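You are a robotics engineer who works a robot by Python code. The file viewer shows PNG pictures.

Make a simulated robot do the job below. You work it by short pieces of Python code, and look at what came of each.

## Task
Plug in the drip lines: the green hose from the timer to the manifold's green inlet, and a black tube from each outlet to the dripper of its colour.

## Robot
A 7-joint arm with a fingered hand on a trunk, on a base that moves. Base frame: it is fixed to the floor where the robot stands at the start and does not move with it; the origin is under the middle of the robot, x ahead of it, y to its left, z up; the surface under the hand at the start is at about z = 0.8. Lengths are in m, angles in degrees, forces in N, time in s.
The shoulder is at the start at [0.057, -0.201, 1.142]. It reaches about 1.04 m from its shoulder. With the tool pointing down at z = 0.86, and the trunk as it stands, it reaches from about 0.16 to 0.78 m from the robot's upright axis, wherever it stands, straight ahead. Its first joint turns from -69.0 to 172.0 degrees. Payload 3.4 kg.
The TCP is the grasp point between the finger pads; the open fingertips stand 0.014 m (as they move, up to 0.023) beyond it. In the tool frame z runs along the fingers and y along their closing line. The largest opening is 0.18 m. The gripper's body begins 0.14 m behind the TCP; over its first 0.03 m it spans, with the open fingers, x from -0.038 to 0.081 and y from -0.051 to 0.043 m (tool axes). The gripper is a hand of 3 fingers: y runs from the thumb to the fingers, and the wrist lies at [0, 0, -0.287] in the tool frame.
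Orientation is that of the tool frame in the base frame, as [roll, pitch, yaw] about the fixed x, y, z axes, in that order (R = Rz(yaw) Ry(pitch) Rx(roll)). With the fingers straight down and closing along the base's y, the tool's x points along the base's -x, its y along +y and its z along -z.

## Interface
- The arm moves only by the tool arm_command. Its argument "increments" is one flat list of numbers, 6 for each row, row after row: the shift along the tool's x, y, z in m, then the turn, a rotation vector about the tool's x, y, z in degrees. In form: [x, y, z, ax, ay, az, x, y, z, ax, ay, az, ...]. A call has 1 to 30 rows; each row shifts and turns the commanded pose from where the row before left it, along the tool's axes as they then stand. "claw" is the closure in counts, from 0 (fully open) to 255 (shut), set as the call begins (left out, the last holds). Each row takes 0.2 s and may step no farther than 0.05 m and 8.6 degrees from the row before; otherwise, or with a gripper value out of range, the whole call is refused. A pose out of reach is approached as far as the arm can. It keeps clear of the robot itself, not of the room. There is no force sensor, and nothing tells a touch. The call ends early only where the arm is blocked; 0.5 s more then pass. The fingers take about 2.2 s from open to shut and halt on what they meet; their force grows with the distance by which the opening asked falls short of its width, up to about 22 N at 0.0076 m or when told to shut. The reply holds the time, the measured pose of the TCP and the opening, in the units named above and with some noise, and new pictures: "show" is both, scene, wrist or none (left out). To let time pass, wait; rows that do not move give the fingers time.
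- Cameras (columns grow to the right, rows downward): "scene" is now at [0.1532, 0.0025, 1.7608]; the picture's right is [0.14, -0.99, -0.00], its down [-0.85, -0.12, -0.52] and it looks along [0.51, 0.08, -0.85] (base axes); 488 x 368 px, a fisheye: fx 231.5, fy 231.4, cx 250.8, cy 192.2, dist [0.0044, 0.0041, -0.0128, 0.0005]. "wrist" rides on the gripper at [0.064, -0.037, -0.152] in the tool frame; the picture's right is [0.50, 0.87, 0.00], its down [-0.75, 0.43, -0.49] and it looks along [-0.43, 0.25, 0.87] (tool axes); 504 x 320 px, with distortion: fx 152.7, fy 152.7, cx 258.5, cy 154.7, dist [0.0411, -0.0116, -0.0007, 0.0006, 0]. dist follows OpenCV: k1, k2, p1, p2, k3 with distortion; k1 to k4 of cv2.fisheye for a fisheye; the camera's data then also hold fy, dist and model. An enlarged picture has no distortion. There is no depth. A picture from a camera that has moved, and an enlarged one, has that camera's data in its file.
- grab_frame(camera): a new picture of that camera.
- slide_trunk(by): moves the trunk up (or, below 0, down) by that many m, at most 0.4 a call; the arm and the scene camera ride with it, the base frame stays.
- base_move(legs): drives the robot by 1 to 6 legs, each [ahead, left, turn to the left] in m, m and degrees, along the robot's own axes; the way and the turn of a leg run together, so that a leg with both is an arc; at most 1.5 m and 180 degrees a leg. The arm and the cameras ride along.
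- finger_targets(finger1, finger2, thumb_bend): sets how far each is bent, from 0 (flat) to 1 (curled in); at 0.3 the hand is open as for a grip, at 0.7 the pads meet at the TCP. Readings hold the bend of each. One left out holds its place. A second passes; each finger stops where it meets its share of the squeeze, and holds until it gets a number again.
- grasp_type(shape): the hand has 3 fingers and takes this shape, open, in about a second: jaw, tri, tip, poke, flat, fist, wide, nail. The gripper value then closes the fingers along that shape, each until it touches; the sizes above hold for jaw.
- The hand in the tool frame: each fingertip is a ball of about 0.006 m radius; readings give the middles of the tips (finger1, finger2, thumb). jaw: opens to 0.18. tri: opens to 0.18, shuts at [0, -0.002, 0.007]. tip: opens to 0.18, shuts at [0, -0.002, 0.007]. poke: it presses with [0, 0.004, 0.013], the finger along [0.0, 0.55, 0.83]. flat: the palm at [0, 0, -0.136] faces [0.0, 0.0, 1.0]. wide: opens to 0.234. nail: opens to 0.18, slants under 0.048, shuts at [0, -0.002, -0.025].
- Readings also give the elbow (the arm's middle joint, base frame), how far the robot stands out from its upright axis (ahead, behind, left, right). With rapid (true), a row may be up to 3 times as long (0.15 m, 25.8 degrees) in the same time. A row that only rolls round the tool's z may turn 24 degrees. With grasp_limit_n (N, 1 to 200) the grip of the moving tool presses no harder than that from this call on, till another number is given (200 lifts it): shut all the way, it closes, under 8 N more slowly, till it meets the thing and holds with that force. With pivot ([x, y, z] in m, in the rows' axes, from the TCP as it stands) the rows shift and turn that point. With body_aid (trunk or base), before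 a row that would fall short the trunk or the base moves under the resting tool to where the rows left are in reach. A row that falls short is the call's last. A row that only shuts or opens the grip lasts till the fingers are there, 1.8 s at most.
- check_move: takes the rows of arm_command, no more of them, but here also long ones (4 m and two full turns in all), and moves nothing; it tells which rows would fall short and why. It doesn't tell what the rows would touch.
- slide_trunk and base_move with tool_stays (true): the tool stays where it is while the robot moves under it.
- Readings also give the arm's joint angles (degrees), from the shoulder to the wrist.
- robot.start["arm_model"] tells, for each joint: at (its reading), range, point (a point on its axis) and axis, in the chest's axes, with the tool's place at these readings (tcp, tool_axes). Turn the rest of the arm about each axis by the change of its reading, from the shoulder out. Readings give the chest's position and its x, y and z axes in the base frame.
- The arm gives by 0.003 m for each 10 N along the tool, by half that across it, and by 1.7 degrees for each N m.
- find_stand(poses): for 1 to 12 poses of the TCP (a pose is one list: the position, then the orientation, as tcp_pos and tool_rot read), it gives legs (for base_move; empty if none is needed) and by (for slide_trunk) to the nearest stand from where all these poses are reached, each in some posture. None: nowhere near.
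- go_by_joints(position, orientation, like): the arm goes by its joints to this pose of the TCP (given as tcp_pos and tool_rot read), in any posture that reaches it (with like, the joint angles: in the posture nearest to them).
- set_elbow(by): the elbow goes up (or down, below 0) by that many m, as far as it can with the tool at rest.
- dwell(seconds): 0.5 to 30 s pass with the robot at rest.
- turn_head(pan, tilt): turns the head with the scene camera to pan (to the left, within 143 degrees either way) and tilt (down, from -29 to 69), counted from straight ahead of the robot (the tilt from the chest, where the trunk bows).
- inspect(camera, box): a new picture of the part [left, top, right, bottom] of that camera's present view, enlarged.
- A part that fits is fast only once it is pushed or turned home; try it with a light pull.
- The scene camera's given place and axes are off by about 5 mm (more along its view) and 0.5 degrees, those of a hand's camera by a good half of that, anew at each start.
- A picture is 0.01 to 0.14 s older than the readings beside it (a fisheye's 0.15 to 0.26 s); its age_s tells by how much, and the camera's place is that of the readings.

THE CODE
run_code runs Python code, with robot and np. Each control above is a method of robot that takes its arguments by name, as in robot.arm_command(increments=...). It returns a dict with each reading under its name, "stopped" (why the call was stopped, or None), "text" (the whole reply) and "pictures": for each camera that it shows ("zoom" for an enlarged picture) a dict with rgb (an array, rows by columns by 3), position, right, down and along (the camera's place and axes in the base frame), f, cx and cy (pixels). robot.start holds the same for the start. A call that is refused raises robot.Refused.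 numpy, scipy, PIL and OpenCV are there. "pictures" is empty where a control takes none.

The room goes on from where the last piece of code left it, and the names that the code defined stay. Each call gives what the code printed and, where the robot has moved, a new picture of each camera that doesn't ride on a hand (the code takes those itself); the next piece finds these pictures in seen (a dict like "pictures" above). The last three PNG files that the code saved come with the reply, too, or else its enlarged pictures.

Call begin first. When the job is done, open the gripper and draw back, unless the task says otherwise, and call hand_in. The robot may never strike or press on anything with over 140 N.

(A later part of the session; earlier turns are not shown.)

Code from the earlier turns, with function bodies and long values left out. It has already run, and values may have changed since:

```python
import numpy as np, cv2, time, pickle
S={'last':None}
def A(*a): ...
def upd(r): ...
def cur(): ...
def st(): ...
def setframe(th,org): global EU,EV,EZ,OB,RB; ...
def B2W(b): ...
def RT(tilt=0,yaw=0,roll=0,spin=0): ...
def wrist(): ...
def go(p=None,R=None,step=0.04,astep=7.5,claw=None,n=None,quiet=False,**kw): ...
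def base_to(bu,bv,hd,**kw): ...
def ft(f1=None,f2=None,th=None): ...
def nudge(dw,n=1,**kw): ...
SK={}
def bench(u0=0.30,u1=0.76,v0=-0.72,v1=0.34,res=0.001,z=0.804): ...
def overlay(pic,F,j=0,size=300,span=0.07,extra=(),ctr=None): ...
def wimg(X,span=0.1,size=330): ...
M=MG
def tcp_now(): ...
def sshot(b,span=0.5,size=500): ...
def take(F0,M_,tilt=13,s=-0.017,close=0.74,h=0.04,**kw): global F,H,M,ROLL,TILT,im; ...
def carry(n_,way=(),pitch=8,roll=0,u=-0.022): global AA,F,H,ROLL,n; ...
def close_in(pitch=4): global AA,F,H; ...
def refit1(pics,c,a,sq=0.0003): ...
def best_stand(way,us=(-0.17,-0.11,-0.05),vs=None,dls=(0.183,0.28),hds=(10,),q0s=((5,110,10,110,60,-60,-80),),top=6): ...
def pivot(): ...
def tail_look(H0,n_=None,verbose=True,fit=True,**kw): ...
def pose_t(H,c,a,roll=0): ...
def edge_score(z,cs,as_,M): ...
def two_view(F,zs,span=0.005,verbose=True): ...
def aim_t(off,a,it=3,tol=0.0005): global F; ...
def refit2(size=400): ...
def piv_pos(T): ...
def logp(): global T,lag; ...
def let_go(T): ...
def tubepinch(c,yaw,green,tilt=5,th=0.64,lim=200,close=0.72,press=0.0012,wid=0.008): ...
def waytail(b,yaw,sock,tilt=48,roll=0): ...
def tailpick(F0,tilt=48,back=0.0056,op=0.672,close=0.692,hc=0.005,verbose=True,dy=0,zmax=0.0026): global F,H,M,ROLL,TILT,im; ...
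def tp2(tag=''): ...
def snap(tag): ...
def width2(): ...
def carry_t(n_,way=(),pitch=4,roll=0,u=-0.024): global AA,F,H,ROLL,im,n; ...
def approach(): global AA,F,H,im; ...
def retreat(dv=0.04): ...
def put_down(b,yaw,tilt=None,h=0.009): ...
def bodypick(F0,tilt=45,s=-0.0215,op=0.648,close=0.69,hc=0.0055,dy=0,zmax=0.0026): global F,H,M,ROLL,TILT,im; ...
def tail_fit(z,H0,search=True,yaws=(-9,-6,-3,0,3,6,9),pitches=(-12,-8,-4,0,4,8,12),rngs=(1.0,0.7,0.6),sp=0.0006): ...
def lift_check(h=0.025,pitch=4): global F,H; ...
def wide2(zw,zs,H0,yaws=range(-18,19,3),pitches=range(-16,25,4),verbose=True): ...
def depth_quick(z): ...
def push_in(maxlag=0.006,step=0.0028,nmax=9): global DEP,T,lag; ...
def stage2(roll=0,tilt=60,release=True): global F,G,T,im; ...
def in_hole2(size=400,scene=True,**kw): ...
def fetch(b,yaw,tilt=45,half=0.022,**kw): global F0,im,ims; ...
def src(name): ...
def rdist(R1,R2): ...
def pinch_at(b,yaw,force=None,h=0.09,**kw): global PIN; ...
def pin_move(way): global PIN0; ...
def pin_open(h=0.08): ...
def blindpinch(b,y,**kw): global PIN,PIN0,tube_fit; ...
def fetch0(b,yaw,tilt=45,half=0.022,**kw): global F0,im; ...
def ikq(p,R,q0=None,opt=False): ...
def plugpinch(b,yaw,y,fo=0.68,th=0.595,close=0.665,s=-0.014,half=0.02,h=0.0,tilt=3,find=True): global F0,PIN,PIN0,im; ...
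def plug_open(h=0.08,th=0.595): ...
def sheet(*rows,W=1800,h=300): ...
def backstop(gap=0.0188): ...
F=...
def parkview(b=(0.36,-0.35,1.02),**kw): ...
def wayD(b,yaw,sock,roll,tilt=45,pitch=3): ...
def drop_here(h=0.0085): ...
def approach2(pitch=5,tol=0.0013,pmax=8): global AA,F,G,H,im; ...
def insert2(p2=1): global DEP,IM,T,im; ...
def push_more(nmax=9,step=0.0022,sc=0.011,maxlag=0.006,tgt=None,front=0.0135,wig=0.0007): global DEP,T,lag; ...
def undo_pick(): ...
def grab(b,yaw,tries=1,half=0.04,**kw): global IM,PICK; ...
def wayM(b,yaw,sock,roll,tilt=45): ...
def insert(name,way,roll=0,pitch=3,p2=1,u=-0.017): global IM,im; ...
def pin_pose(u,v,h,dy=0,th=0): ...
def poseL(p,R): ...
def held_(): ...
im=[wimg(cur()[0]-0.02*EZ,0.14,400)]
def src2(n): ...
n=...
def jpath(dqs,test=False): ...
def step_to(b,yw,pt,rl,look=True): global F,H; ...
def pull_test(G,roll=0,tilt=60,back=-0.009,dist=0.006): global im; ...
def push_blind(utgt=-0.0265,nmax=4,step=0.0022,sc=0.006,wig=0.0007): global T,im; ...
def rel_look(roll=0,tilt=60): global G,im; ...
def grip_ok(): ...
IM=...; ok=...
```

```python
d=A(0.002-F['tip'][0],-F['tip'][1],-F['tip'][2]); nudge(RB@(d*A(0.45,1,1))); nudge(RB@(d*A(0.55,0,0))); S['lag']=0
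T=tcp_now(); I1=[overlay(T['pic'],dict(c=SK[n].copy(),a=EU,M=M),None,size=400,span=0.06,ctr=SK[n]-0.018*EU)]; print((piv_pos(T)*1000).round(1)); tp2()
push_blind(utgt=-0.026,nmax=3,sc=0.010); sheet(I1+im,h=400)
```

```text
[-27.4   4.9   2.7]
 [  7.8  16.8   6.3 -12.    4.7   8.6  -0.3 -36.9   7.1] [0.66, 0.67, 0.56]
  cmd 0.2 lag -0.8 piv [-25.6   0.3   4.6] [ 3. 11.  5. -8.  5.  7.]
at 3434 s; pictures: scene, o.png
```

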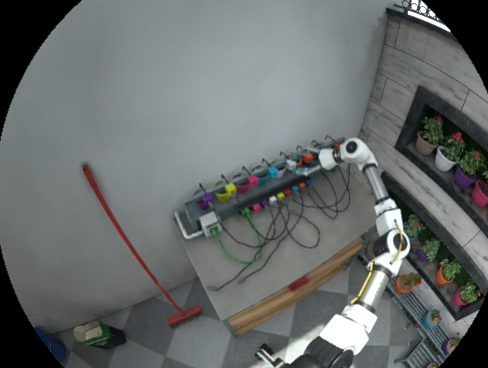

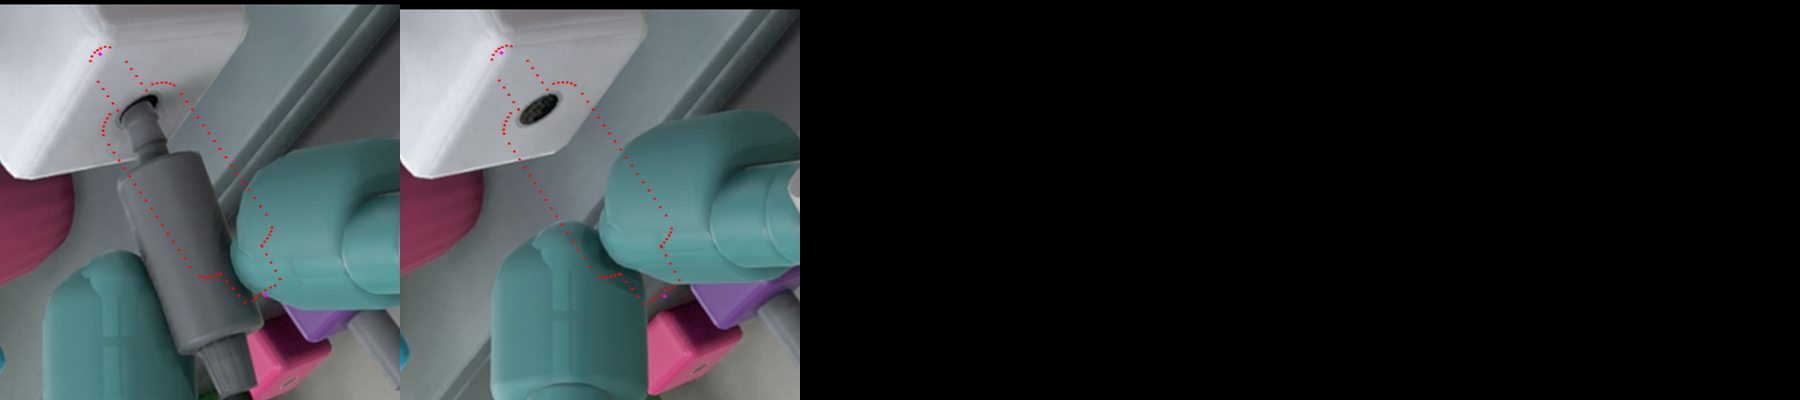

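```python
ft(0.64,0.64,0.58); nudge(-0.03*EU+0.04*EZ,3); r=go(B2W([0.52,-0.30,1.14]),RT(45,5,0,-90),step=0.03); st()
sheet([bench(0.3,0.76,-0.55,0.34,0.0006)],[wrist()['rgb'],sshot((0.55,-0.2,0.85),0.4,600)],h=600,W=1900)
```

```text
t 3438.6 p [0.5561, -0.2163, 1.1403] rot [-135.0, -0.1, -76.0] w 0.0334 q [-5.6, 82.1, 74.4, 76.9, -100.2, 99.7, -18.5] base [-0.1316, 0.2967, 18.9] trunk [-0.198, 0.344]
at 3439 s; pictures: scene, o.png
```

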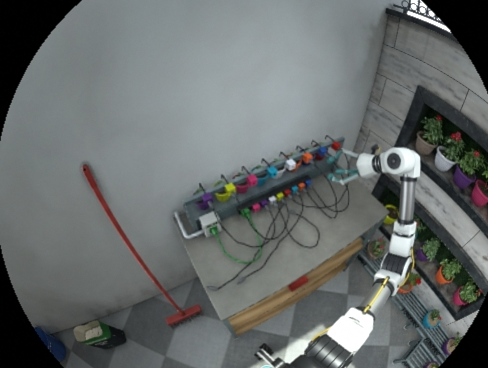

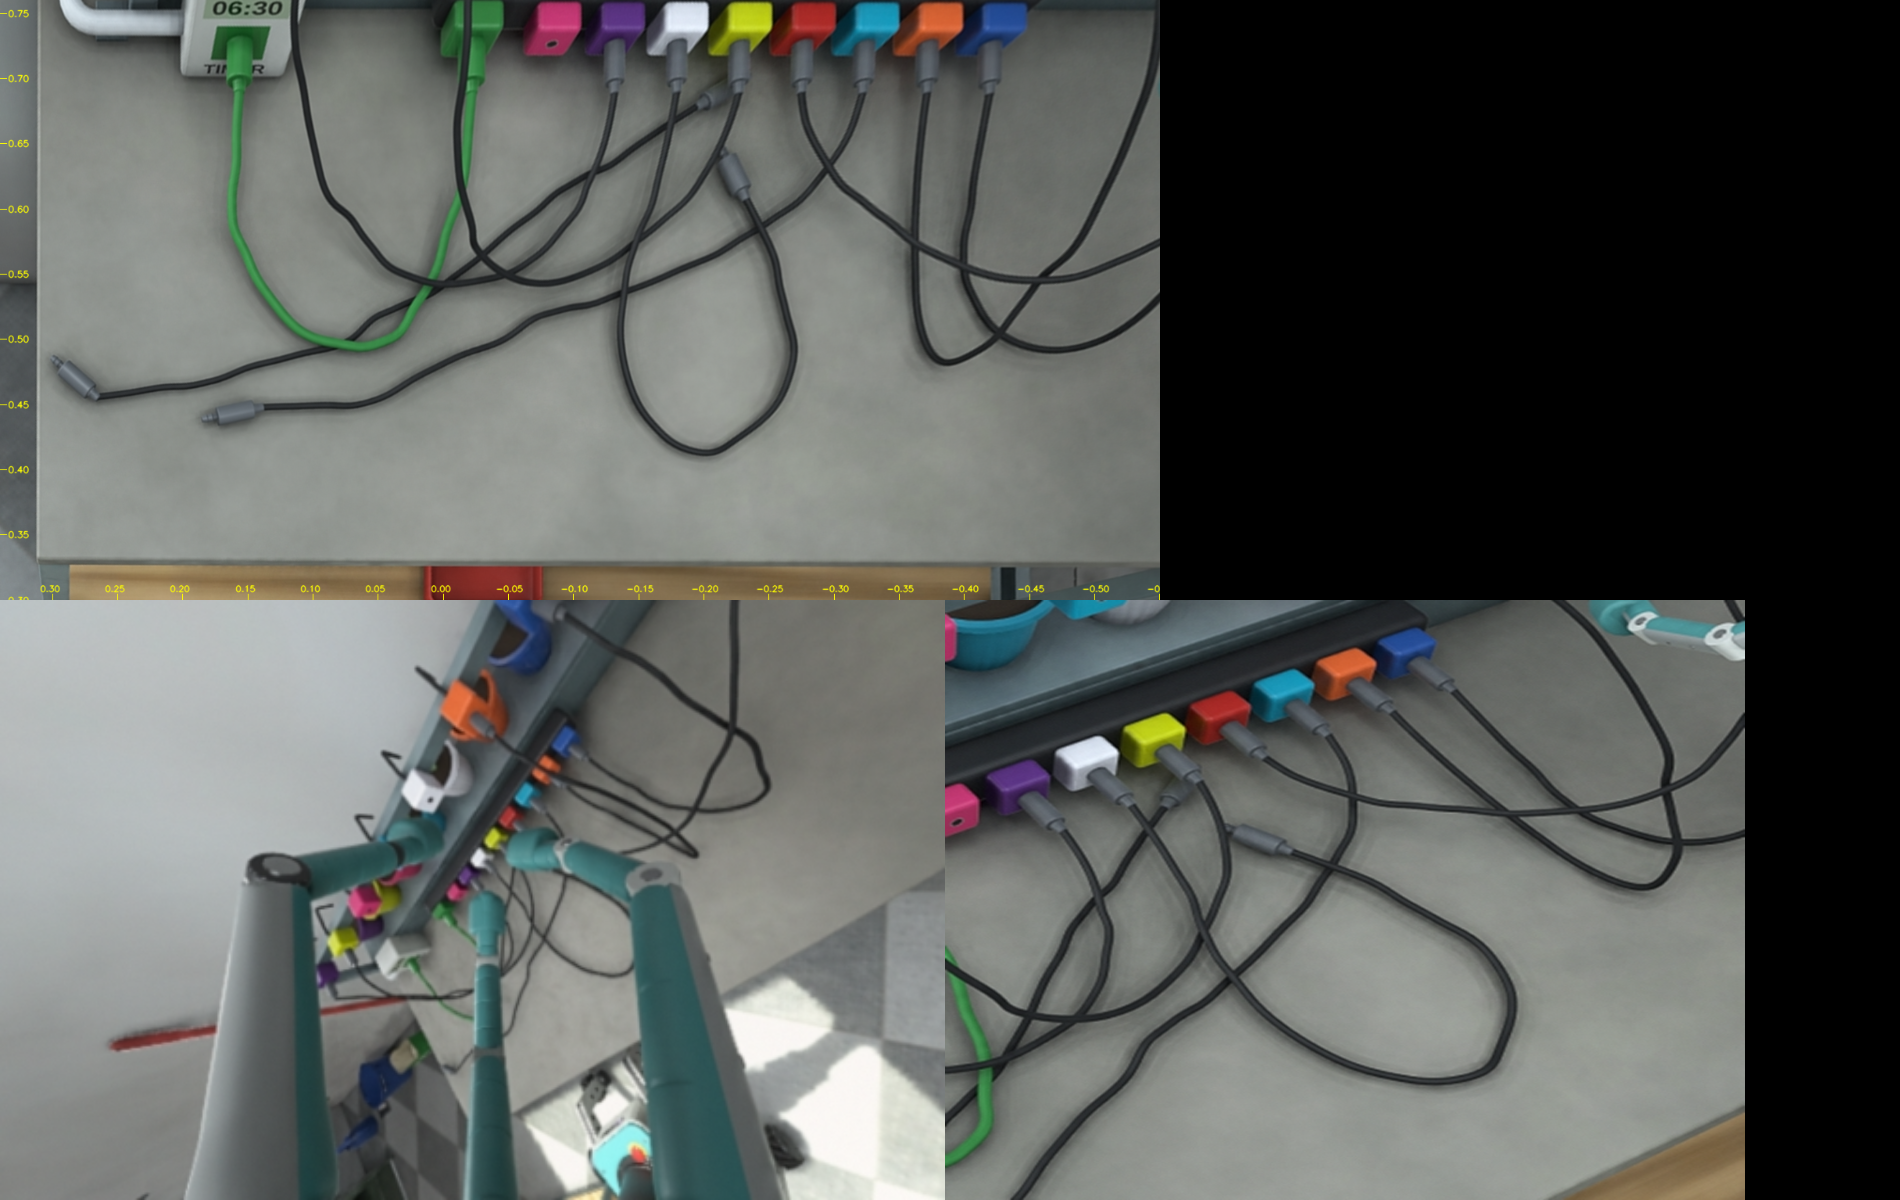

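```python
r=go(B2W([0.46,-0.22,1.02]),RT(25,-20,0,-90),step=0.035); r=robot.set_elbow(by=0.1); upd(r); st()
r=go(B2W([0.47,-0.24,0.93]),RT(5,5,0,0),step=0.03); st()
P=pinch_at((0.503,-0.266),3,force=3); print(P); st()
PIN0=cur(); sheet([wimg(cur()[0],0.12,400),wrist()['rgb']],h=400)
```

```text
t 3442.3 p [0.4905, -0.1447, 1.0193] rot [-154.8, 0.2, -101.3] w 0.0334 q [-40.1, 79.2, 85.6, 101.3, -103.7, 103.9, 25.2] base [-0.1316, 0.2967, 18.9] trunk [-0.198, 0.344]
t 3444.8 p [0.5014, -0.1646, 0.9295] rot [180.0, 4.6, -166.1] w 0.0334 q [-44.1, 87.0, 74.7, 80.4, -95.2, 105.2, 81.7] base [-0.1316, 0.2967, 18.9] trunk [-0.215, 0.328]
above True 3 [-45.7, 89.7, 71.0, 72.8, -93.9, 98.6, 79.1]
tube [ 0.5025 -0.2635  0.8043] 11 sc 0.45
z 1.1 0.7 [[0.0047, 0.003, 0.0073], [-0.0054, 0.0026, 0.0075], [0.0005, -0.0192, 0.0066]]
[[0.0058, 0.0035, 0.008], [-0.006, 0.0041, 0.0077], [0.0, -0.008, 0.0077]] width 11.8
(array([ 0.5372, -0.1829,  0.8043]), np.int64(11))
t 3453.1 p [0.5338, -0.1757, 0.8149] rot [180.0, 4.7, -160.2] w 0.0 q [-48.2, 87.5, 64.2, 75.4, -91.1, 89.4, 72.1] base [-0.1274, 0.3006, 18.9] trunk [-0.197, 0.345]
at 3453 s; pictures: scene, o.png
```

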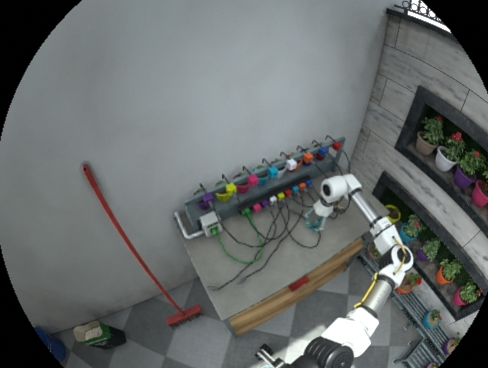

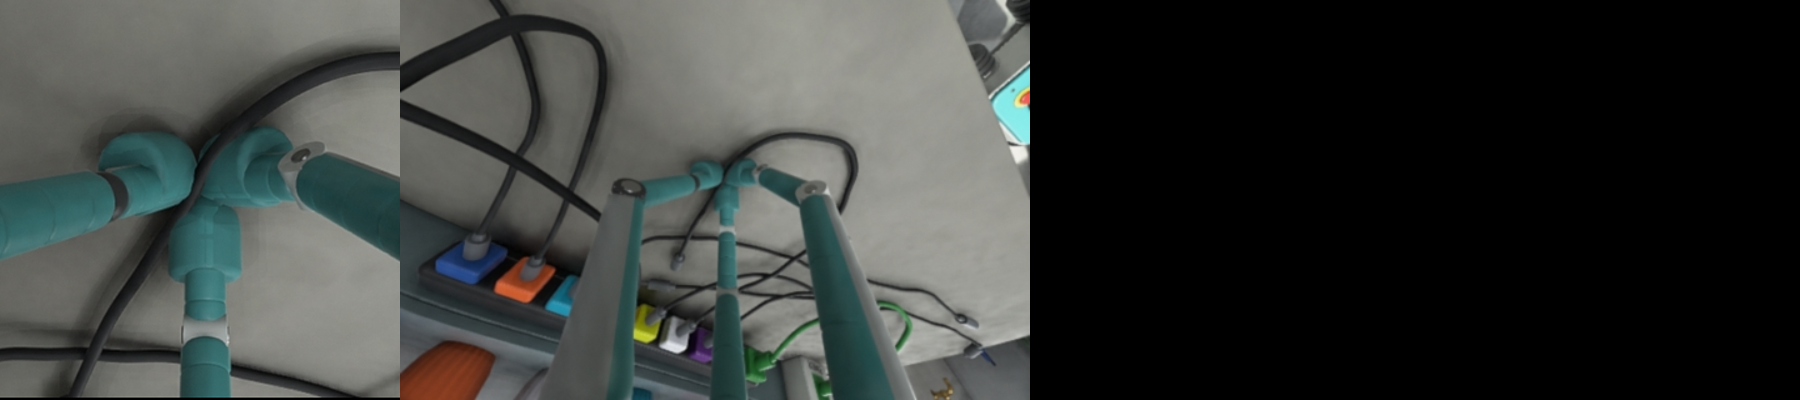

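```python
ok=pin_move([(0.45,-0.265,0.002,0),(0.405,-0.255,0.002,-10)])
sheet([wimg(cur()[0],0.12,450),wrist()['rgb'],bench(0.3,0.76,-0.45,0.0)],h=450)
```

```text
True width 10.6
True width 9.6
at 3456 s; pictures: scene, o.png
```

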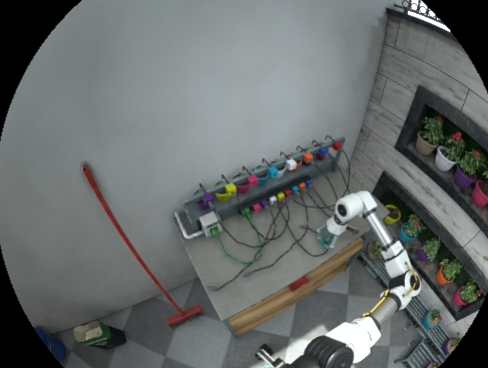

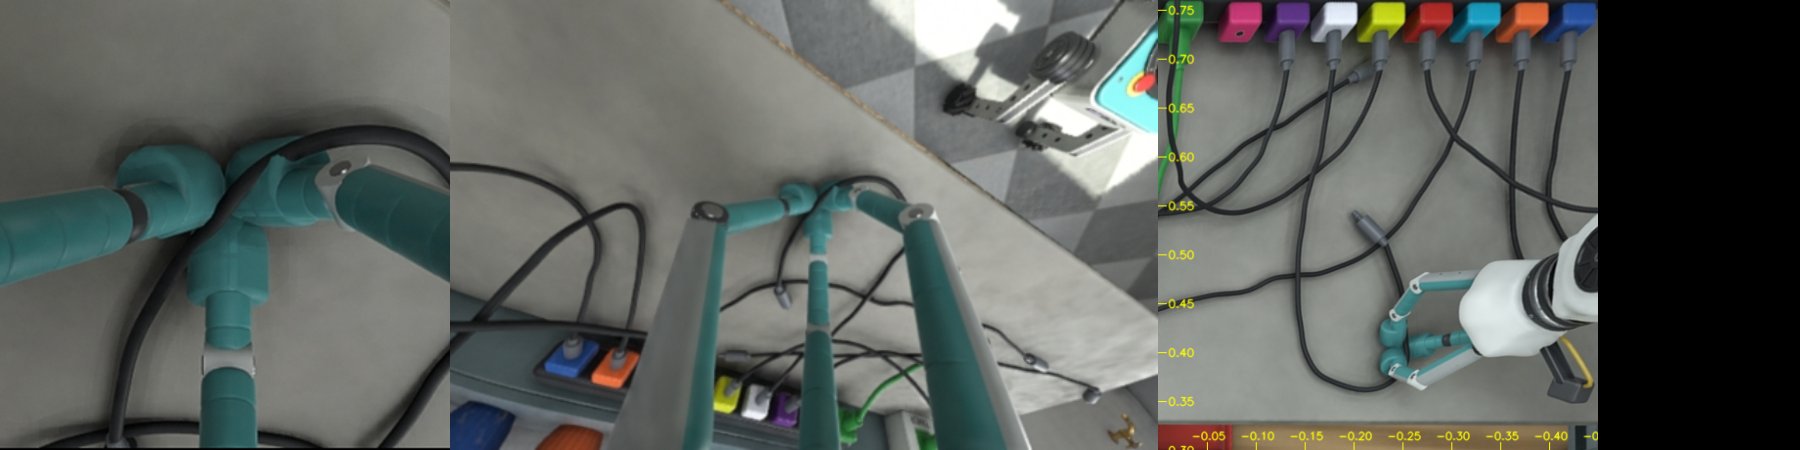

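```python
ok=pin_move([(0.412,-0.255,0.05,-10)])
sheet([wrist()['rgb'],bench(0.3,0.76,-0.45,0.0),sshot((0.5,-0.22,0.82),0.2,450)],h=450)
```

```text
True width 9.6
at 3457 s; pictures: scene, o.png
```

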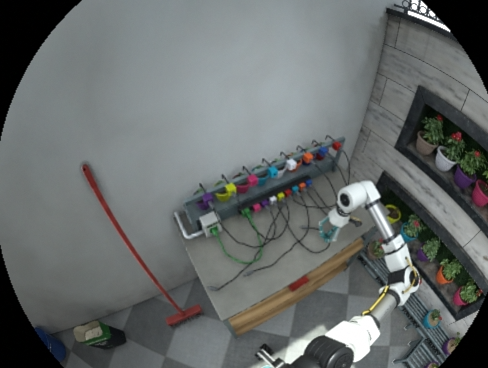

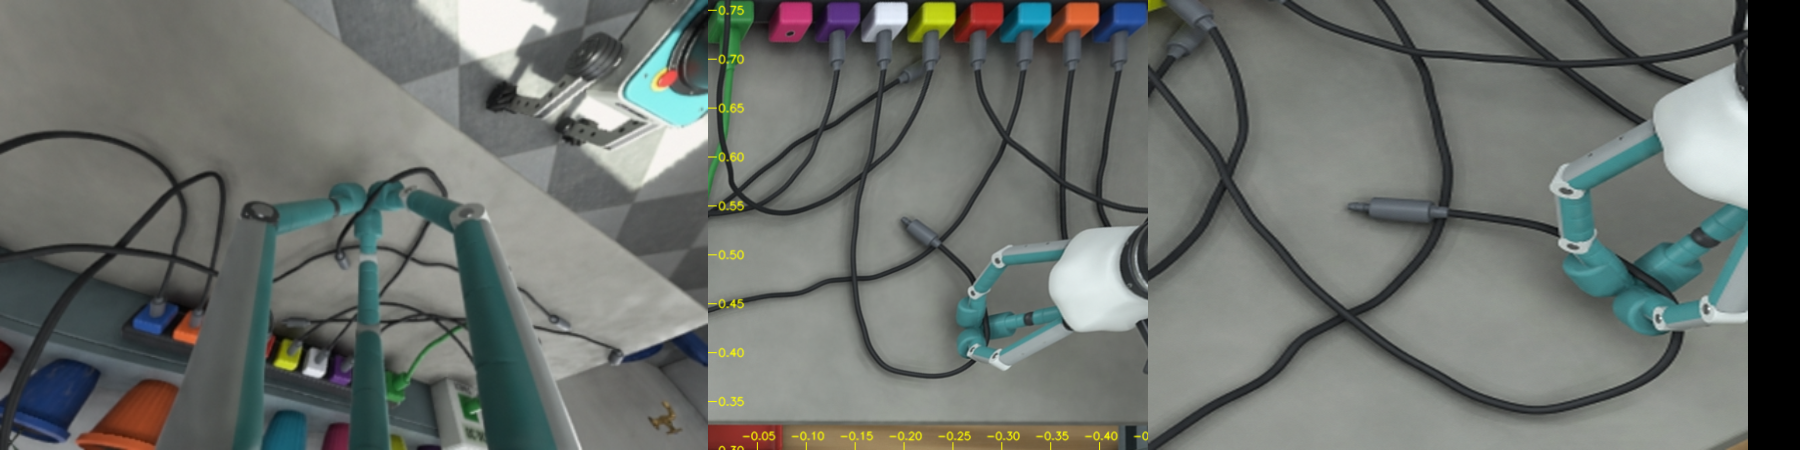

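```python
ok=pin_move([(0.41,-0.258,0.003,-10)]); ft(0.69,0.69,0.60); R=cur()[1]; nudge(R@A(0,0.012,0)); nudge(0.015*EZ+R@A(0,0.004,0),2); nudge(0.08*EZ,3)
sheet([wrist()['rgb'],bench(0.3,0.76,-0.45,0.0),sshot((0.5,-0.22,0.82),0.2,450)],h=450)
```

```text
True width 9.6
at 3462 s; pictures: scene, o.png
```

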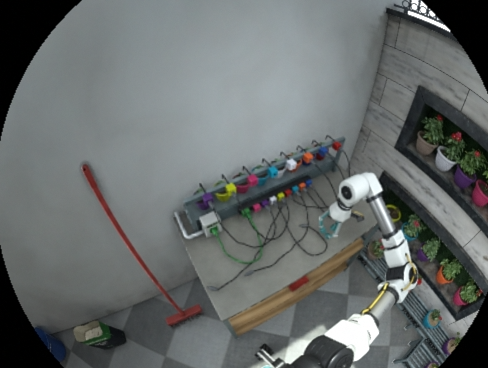

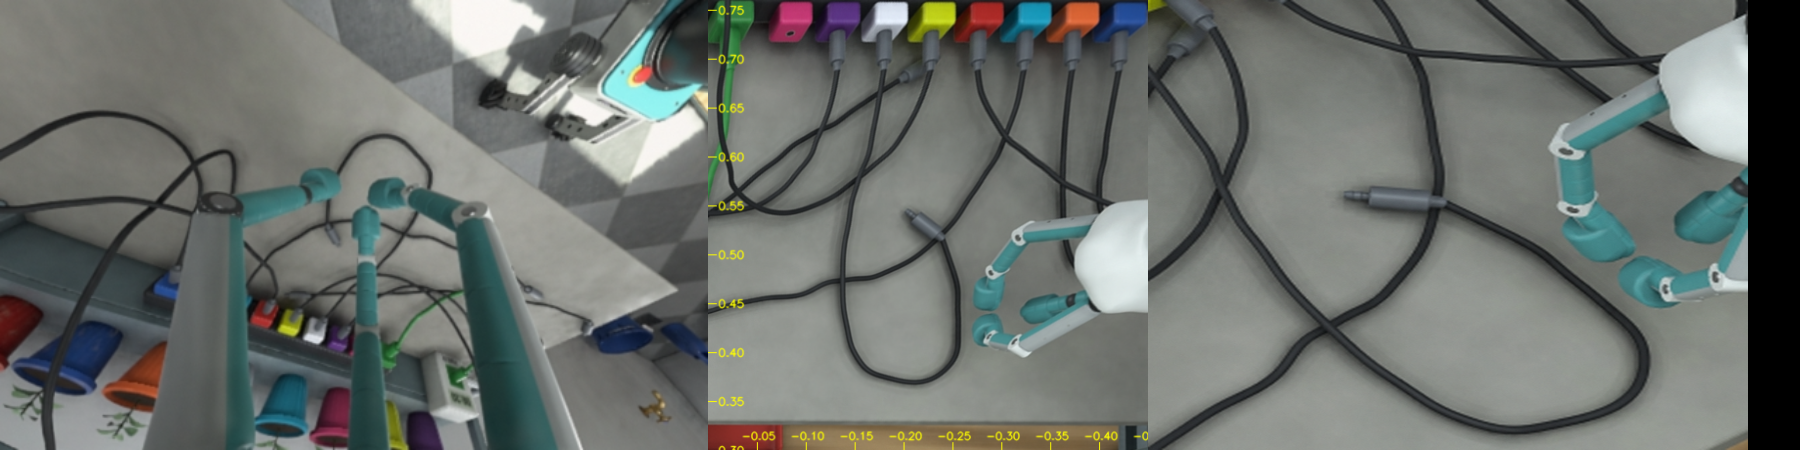

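```python
r=go(B2W([0.50,-0.22,0.91]),RT(3,45,0,0),step=0.03); st()
P=plugpinch((0.531,-0.222),52,52,close=0.68,s=-0.011); print(P); I1=list(im)
if P is not None:
    y0=P[1]; ok=pin_move([(0.535,-0.219,0.025,0),(0.535,-0.225,0.03,20-y0)])
sheet(I1,[wrist()['rgb'],bench(0.3,0.76,-0.45,0.0)],h=400)
```

```text
t 3464.1 p [0.5291, -0.1425, 0.9101] rot [179.7, 2.4, -126.3] w 0.019 q [-40.5, 93.0, 67.3, 74.5, -90.6, 103.7, 42.4] base [-0.1274, 0.3005, 18.9] trunk [-0.197, 0.345]
plug [ 0.5288 -0.2226  0.8077] 48 sc 1.49 [71]
z 0.0 0.0
width 20.7 [  9.9   5.9   7.   -9.6   6.6   7.1  -0.1 -14.4   8.8] [0.68, 0.67, 0.68]
(array([ 0.5503, -0.1329,  0.8086]), np.float64(48.161454467787614))
True width 21.2
True width 21.2
at 3474 s; pictures: scene, o.png
```

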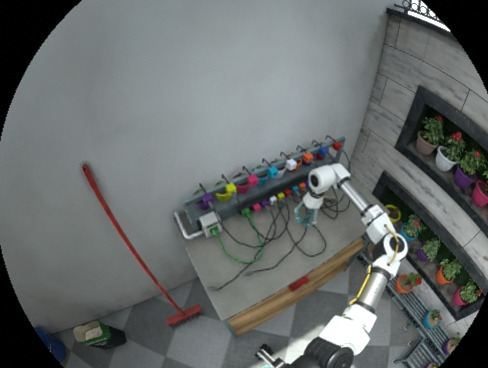

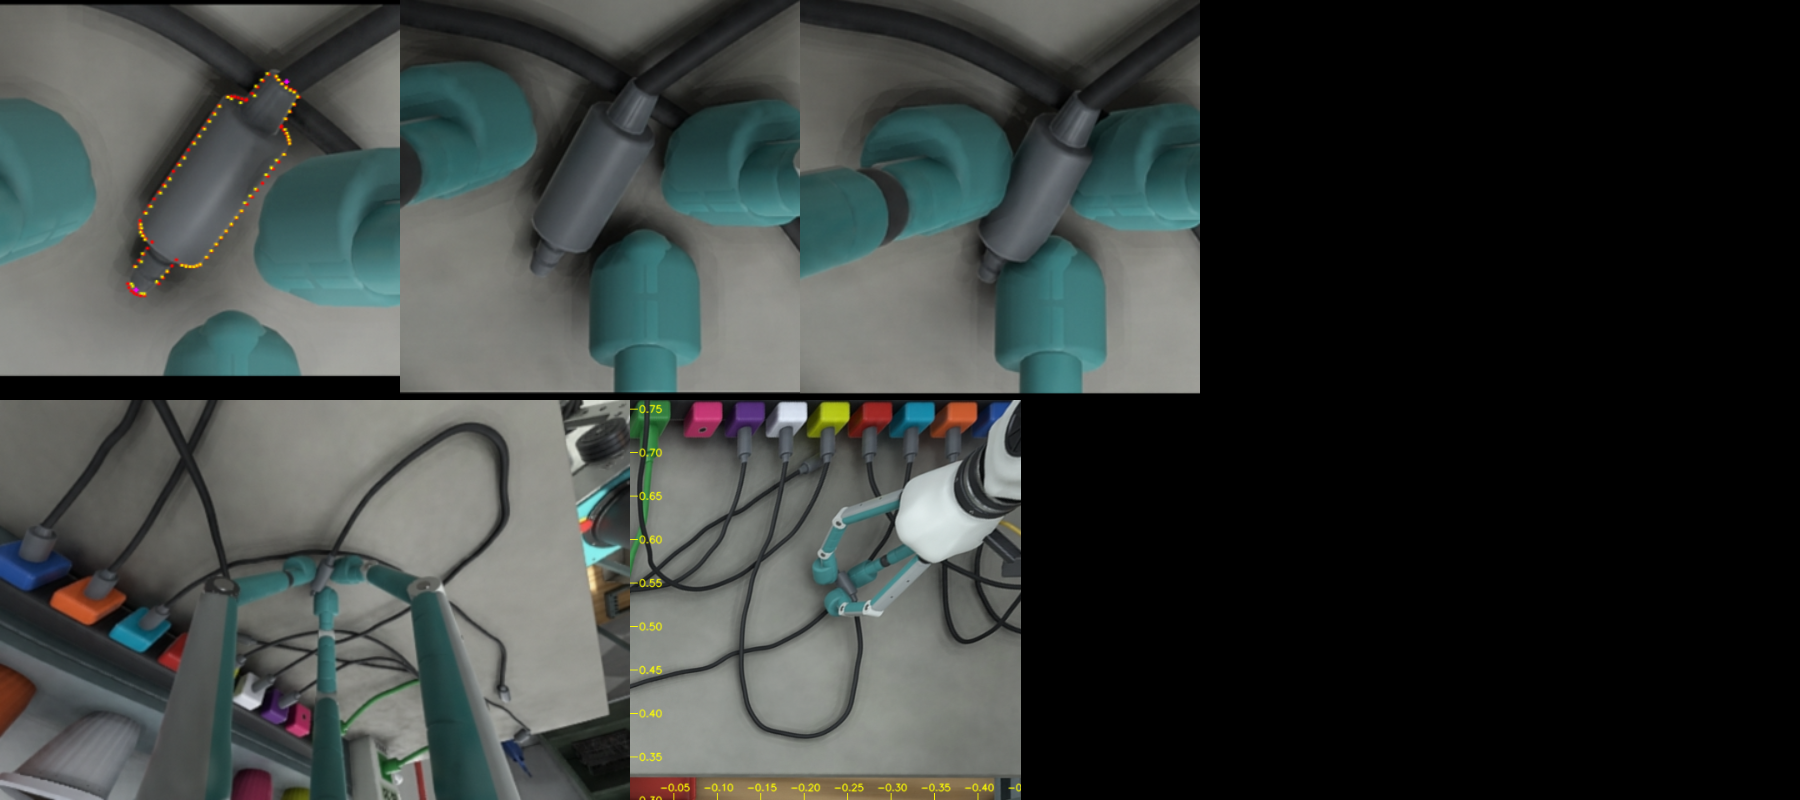

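```python
ok=pin_move([(0.475,-0.268,0.025,0-y0),(0.475,-0.268,0.0003,0-y0)])
a=wimg(cur()[0],0.12,400)
plug_open(0.09); st()
sheet([a,wrist()['rgb'],bench(0.3,0.76,-0.45,0.0)],h=400)
```

```text
True width 21.0
True width 21.0
t 3480.7 p [0.5102, -0.1851, 0.9072] rot [-179.9, 3.0, -171.1] w 0.0231 q [-31.2, 87.5, 62.8, 76.2, -96.9, 105.9, 83.0] base [-0.1274, 0.3005, 18.9] trunk [-0.197, 0.345]
at 3481 s; pictures: scene, o.png
```

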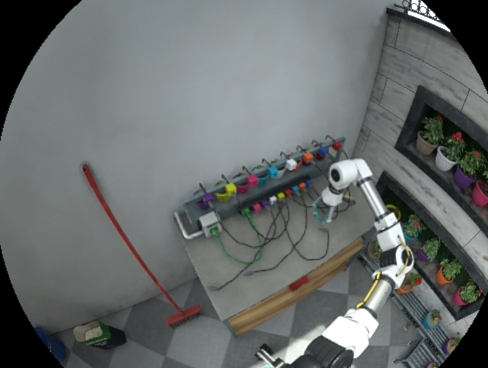

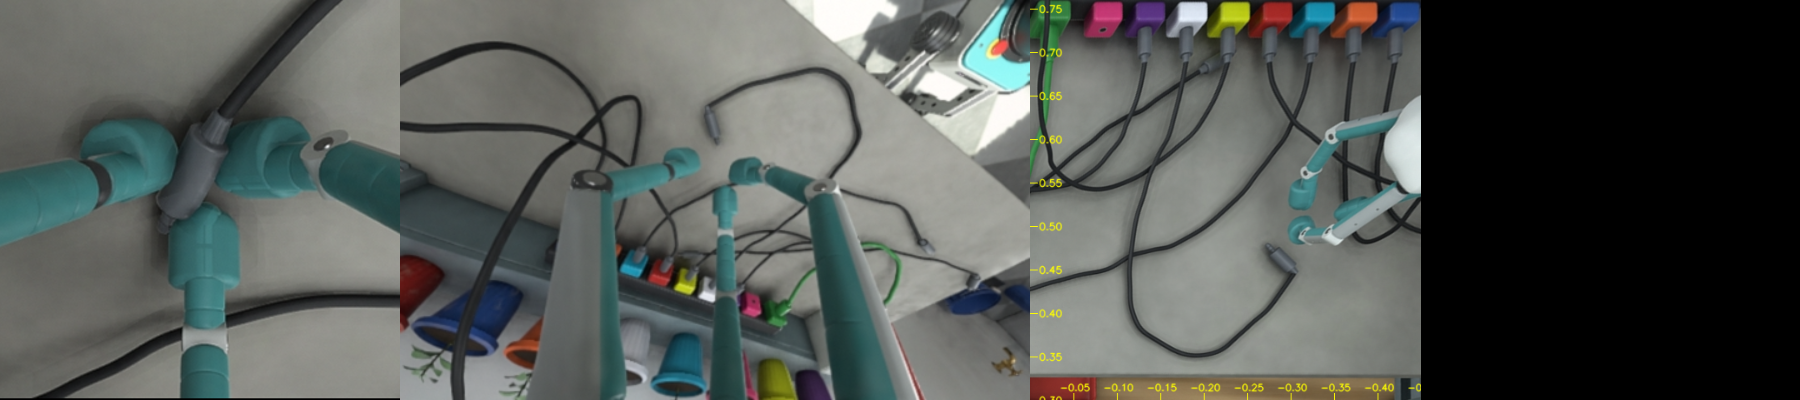

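```python
r=go(B2W([0.455,-0.275,0.91]),RT(3,45,0,0),step=0.03)
P=plugpinch((0.463,-0.288),45,45,close=0.68); print(P); I1=list(im)
if P is not None:
    y0=P[1]; ok=pin_move([(0.465,-0.288,0.008,0),(0.482,-0.298,0.008,-28-y0),(0.482,-0.298,0.0003,-28-y0)])
    I1.append(wimg(cur()[0],0.12,300)); ft(None,None,0.62); R=cur()[1]; nudge(R@A(0,0.002,0)+0.001*EZ); nudge(0.018*EZ,2); nudge(0.06*EZ+0.04*EV-0.02*EU,3)
sheet(I1,[wrist()['rgb'],bench(0.3,0.76,-0.45,0.0)],h=400)
```

```text
plug [ 0.46   -0.2897  0.8087] 46 sc 2.19 [72]
z 0.4 0.4
width 20.9 [ 10.2   5.6   6.6  -9.2   6.7   8.8  -0.3 -14.7   7.4] [0.68, 0.68, 0.68]
(array([ 0.4934, -0.2137,  0.8086]), np.float64(45.893456538796585))
True width 21.2
True width 21.2
True width 21.2
at 3498 s; pictures: scene, o.png
```

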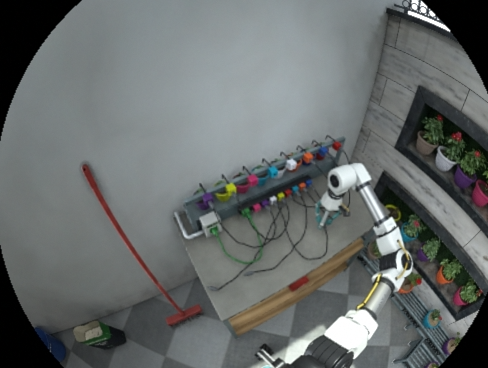

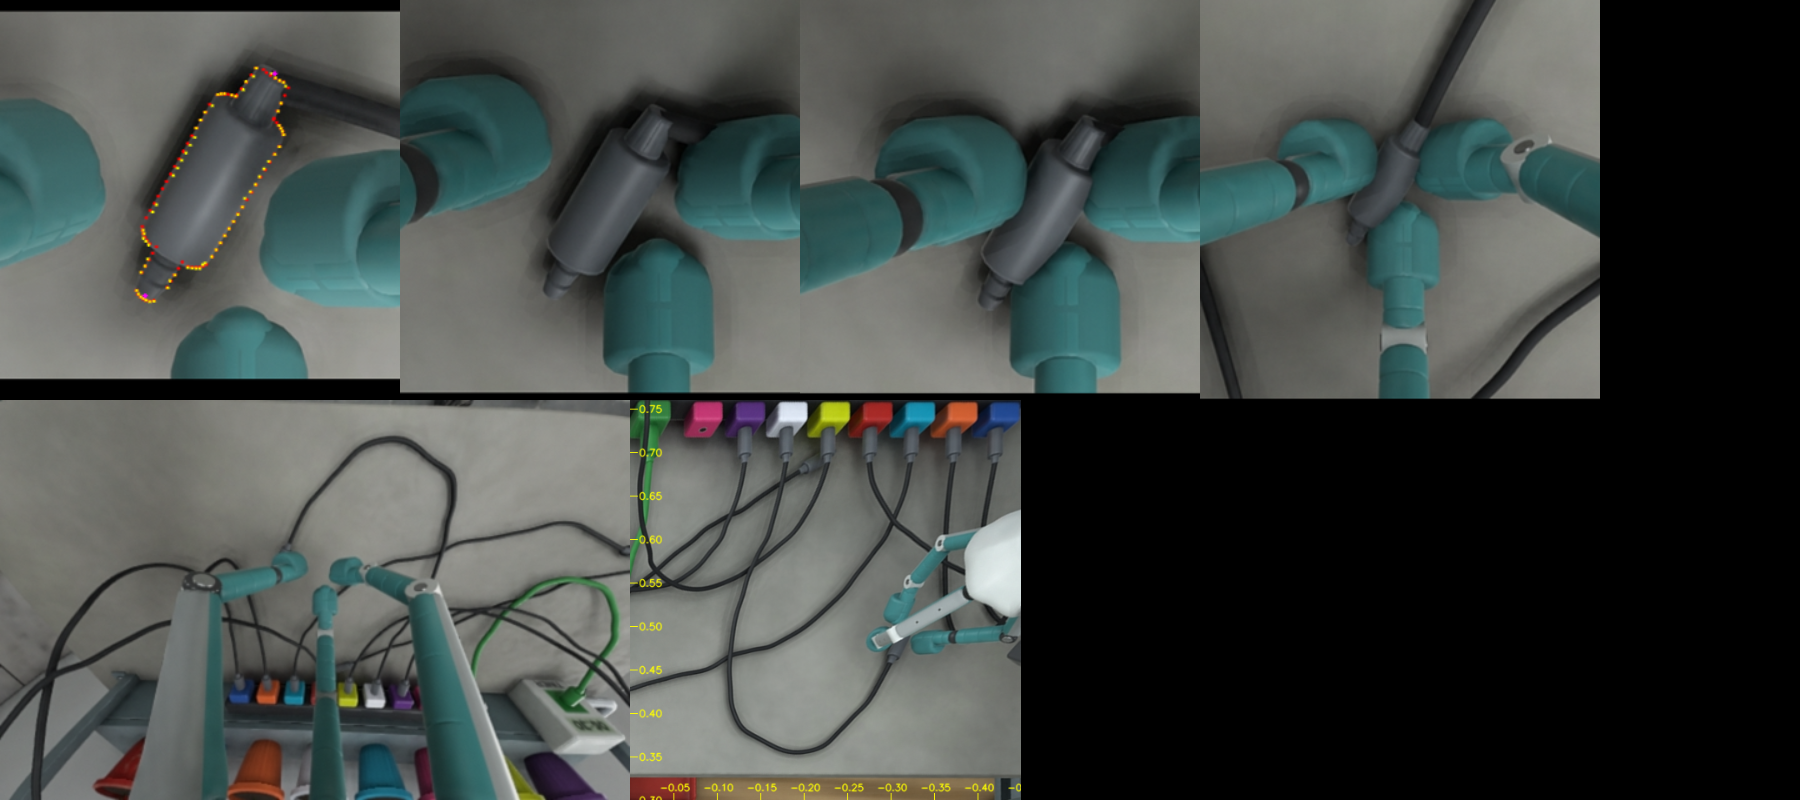

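```python
def grip_ok():
    T=np.array(S['last']['fingertips']); y=T[:2,1]
    return F['sc']>0.8 and F['n'][0]>=20 and abs(F['inh'][0])<5.5 and 0.0062<y.mean()<0.0155 and abs(y[0]-y[1])<0.0026 and 0.0203<width2()<0.0245
r=go(B2W([0.44,-0.27,0.90]),RT(30,-28,0,-70),step=0.03); st()
ok=grab((0.477,-0.31),-28,tries=3,tilt=45,s=-0.021,th=0.56,half=0.025); print(ok); st(); sheet(IM)
```

```text
t 3500.3 p [0.4761, -0.1993, 0.9002] rot [-151.9, 9.8, -126.5] w 0.0165 q [-29.1, 63.0, 74.9, 109.2, -116.3, 98.0, 43.8] base [-0.1274, 0.3005, 18.9] trunk [-0.197, 0.346]
hunt [ 0.487 -0.316  0.809] -28 1.7
bodypick err mm: s 0.8 y 1.0 z 2.4 [68] plug z 5.7 [[0.0167, 0.0093, 0.0066], [-0.0171, 0.0102, 0.0077]]
   now s 0.2 y 1.0 z 1.1 [[0.0167, 0.0093, 0.0066], [-0.0167, 0.0087, 0.0056]]
   now s 0.5 y 1.1 z 1.7 [[0.0167, 0.0093, 0.0066], [-0.0167, 0.0087, 0.0056]]
a [ 11.8   5.2   6.9 -12.5   6.4   7.   -0.1 -38.1   6.4] [0.67, 0.67, 0.56]
b z 815.5 [ 11.2   4.5   8.6 -10.5   3.4   8.5  -0.1 -38.1   6.4] [0.67, 0.68, 0.56]
3511.8  ang [-27.7   1.6] inhand [-1.2 46.5] e [-5.9 -0.5 -0.6] [54] rms 0.80 sc 1.90 piv [1. 8. 9.]
width 21.5 [ 11.8   7.9   9.2  -9.7   8.2   8.9  -0.1 -38.1   6.4] [0.66, 0.67, 0.56]
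True
t 3511.8 p [0.5071, -0.2308, 0.8269] rot [-131.9, 0.3, -107.7] w 0.0323 q [-32.6, 47.8, 67.3, 113.7, -128.3, 67.7, 19.3] base [-0.1274, 0.3005, 18.9] trunk [-0.197, 0.346]
at 3512 s; pictures: scene, o.png
```

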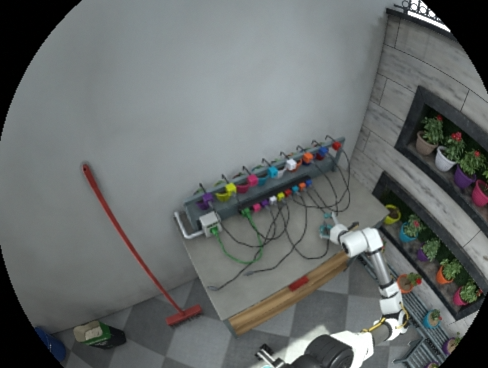

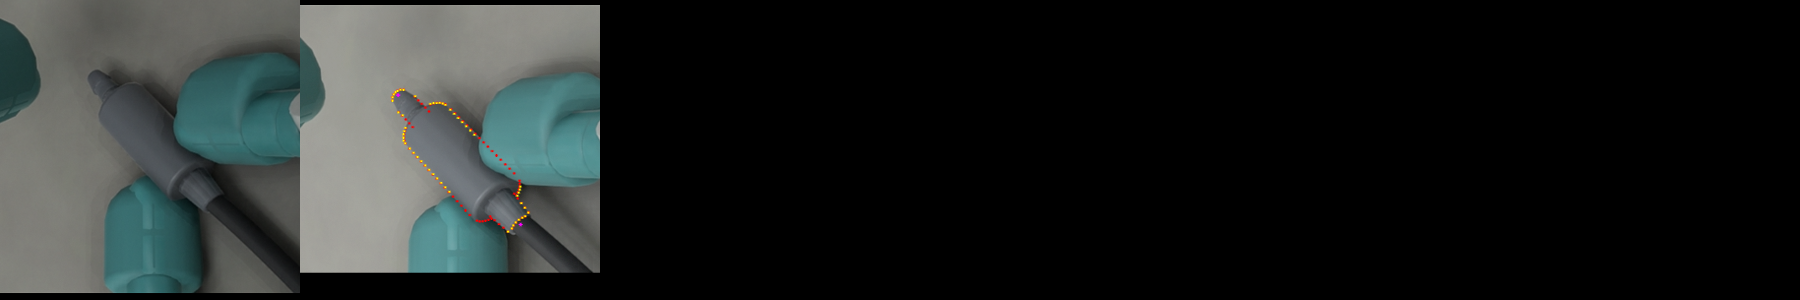

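```python
IM=[]
ok=carry_t('Dwhite',way=[([0.485,-0.275,0.87],-22,3,0),([0.54,-0.258,0.97],-8,4,0),([0.63,-0.249,1.035],0,5,0)],pitch=5,roll=0,u=-0.017); IM+=list(im); tp2()
if ok:
    ok=approach2(pitch=3); tp2(); IM+=im[-1:]
print(ok); st(); sheet(IM,h=400)
```

```text
True width 22.1 [-27.2, 83.4, 66.3, 82.0, -93.9, 65.0, -7.2]
3517.6 holes 3 True tip [-16.9  -0.7   0.6] ang [1.2 9.9] inhand [-0.3 41.6] e [-6.2 -1.1  0.1] [15] rms 0.31 sc 0.62 piv [0.7 8.2 9.2]
wide 1.22 [12] [ 0.7 10.2] [-15.4  -0.8   1.1]
two views: t [2.5 1.5] sc 1.65 [11, 8] rms 0.67 tip [-13.8   0.7  -2.4] [1.7 7.8] e [-3.5 -0.1 -2.2] sd [0.14 0.06 0.13 0.28 0.55]
 [ 11.8   7.9   9.2 -10.3   8.4   9.1  -0.1 -38.1   6.4] [0.66, 0.67, 0.56]
  aim [-5.   1.   0.7] [-0.2  3. ] 3 True
two views: t [ 2.  -0.5] sc 1.86 [30, 20] rms 0.69 tip [-6.9  0.6  1.9] [-0.8  5.2] e [-5.4 -0.1 -2.2] sd [0.07 0.06 0.13 0.17 0.32]
two views: t [1.5 1. ] sc 2.25 [28, 23] rms 0.70 tip [-3.2  0.5  1.8] [-1.   6.3] e [-5.4 -0.2 -2. ] sd [0.07 0.06 0.12 0.21 0.29]
 [ 11.8   7.9   9.2 -10.3   8.4   9.1  -0.1 -38.1   6.4] [0.66, 0.67, 0.56]
True
t 3519.7 p [0.6919, -0.1433, 1.0463] rot [-133.5, 0.0, -81.6] w 0.0323 q [-27.6, 89.4, 65.0, 77.1, -93.6, 68.5, -4.5] base [-0.1274, 0.3005, 18.9] trunk [-0.197, 0.346]
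at 3520 s; pictures: scene, o.png
```

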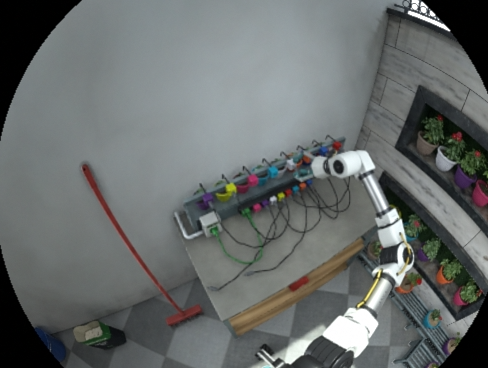

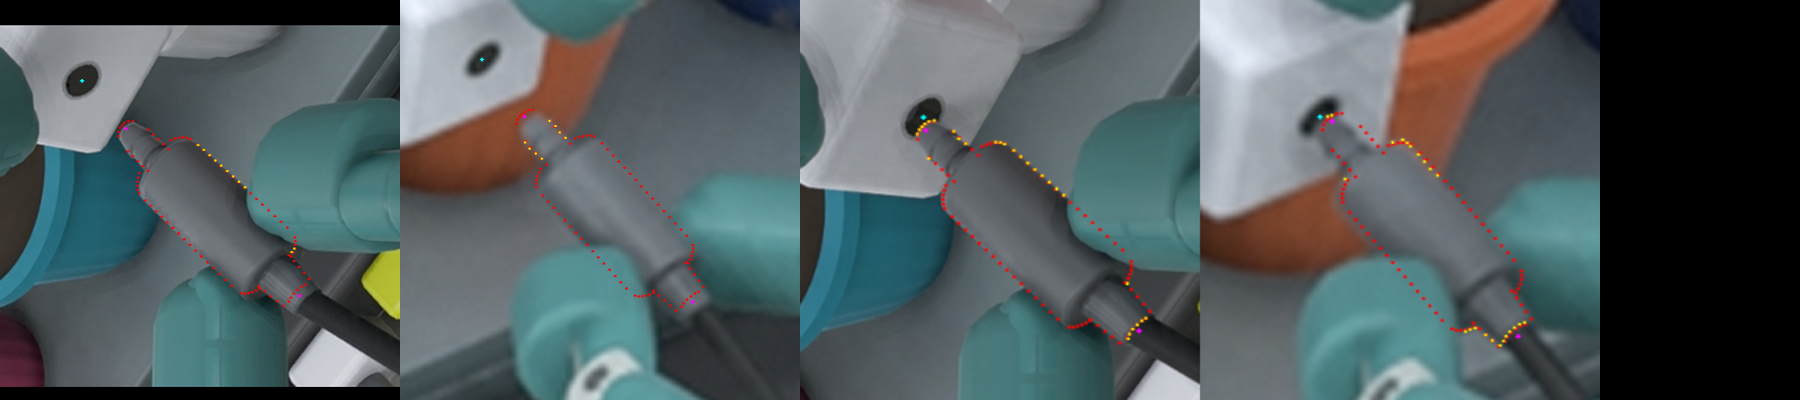

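```python
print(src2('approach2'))
ok=approach2(pitch=2); tp2(); I0=im[-1:]
d=A(0.002-F['tip'][0],-F['tip'][1],-F['tip'][2]); print(d)
if ok:
    nudge(RB@(d*A(0.45,1,1))); nudge(RB@(d*A(0.55,0,0))); S['lag']=0
    T=tcp_now(); I1=[overlay(T['pic'],dict(c=SK[n].copy(),a=EU,M=M),None,size=400,span=0.06,ctr=SK[n]-0.018*EU)]; print((piv_pos(T)*1000).round(1)); tp2()
sheet(I0+I1,h=400)
```

```text
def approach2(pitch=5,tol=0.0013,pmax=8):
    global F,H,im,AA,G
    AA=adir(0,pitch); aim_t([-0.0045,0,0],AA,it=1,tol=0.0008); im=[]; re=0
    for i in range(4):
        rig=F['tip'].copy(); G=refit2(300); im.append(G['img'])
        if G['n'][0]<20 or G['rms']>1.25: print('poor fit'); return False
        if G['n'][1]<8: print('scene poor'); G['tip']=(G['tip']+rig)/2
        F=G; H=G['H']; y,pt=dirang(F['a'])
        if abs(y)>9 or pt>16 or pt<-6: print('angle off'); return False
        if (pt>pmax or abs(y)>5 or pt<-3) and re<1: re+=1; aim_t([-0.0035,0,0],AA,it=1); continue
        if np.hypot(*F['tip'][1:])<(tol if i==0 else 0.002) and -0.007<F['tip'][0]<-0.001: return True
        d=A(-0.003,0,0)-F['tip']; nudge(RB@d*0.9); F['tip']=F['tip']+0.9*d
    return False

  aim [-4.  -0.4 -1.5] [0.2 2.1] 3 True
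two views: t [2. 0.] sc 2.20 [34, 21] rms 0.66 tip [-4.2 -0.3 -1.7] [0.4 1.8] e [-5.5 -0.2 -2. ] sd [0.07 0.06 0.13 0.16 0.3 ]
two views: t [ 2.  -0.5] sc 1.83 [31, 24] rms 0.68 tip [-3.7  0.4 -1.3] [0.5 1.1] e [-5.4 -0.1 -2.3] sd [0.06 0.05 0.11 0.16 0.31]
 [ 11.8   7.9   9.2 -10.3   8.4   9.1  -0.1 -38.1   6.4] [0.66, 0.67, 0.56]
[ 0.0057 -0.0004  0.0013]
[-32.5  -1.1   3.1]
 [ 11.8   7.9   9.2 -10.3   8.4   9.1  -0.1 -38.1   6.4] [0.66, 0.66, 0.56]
at 3523 s; pictures: scene, o.png
```

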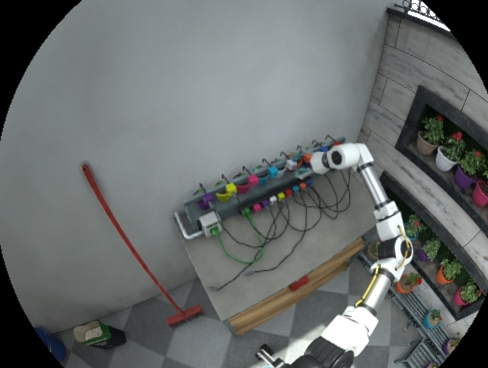

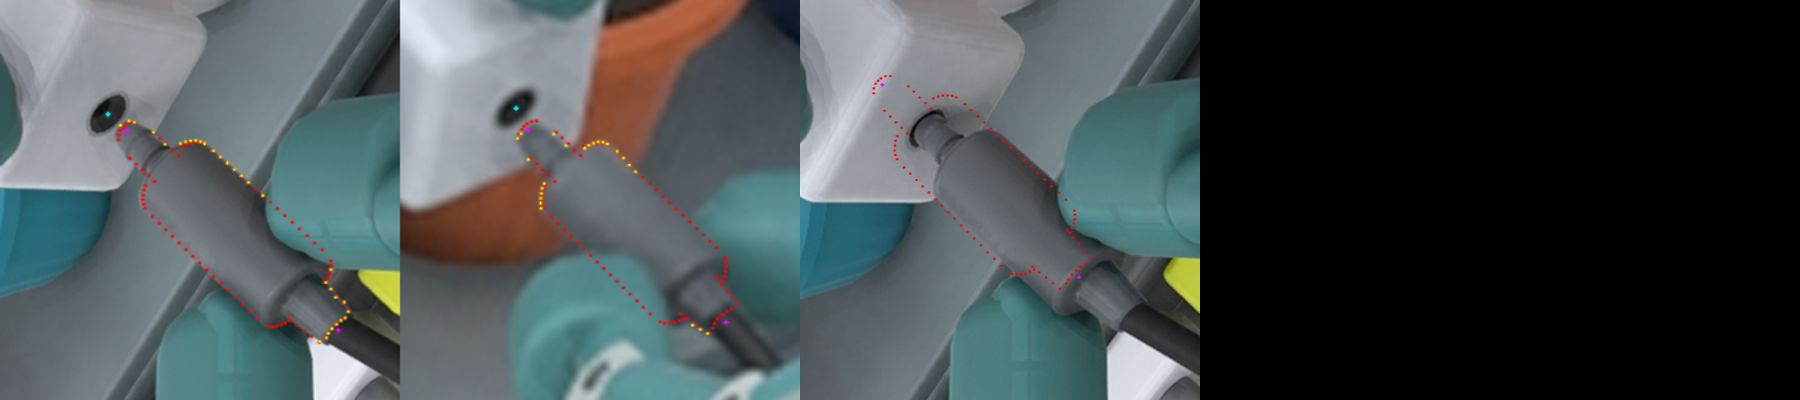

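```python
push_blind(utgt=-0.0255,nmax=5,sc=0.007); sheet(im,h=360)
```

```text
cmd 2.2 lag 0.9 piv [-32.3  -0.5   0.2] [ 11.   9.   9. -10.  10.   9.]
  cmd 4.4 lag 1.9 piv [-30.8  -0.2   0.9] [ 12.   9.  10. -10.  10.   9.]
  cmd 6.6 lag 0.9 piv [-29.    1.7   1.8] [ 11.  11.  10. -10.  11.   8.]
  cmd 8.8 lag 2.0 piv [-27.9  -0.    1.7] [ 11.  11.  10. -10.  11.   9.]
  cmd 11.0 lag 1.7 piv [-26.3  -0.1   1.2] [ 10.  12.   9. -10.  12.   9.]
at 3529 s; pictures: scene, o.png
```

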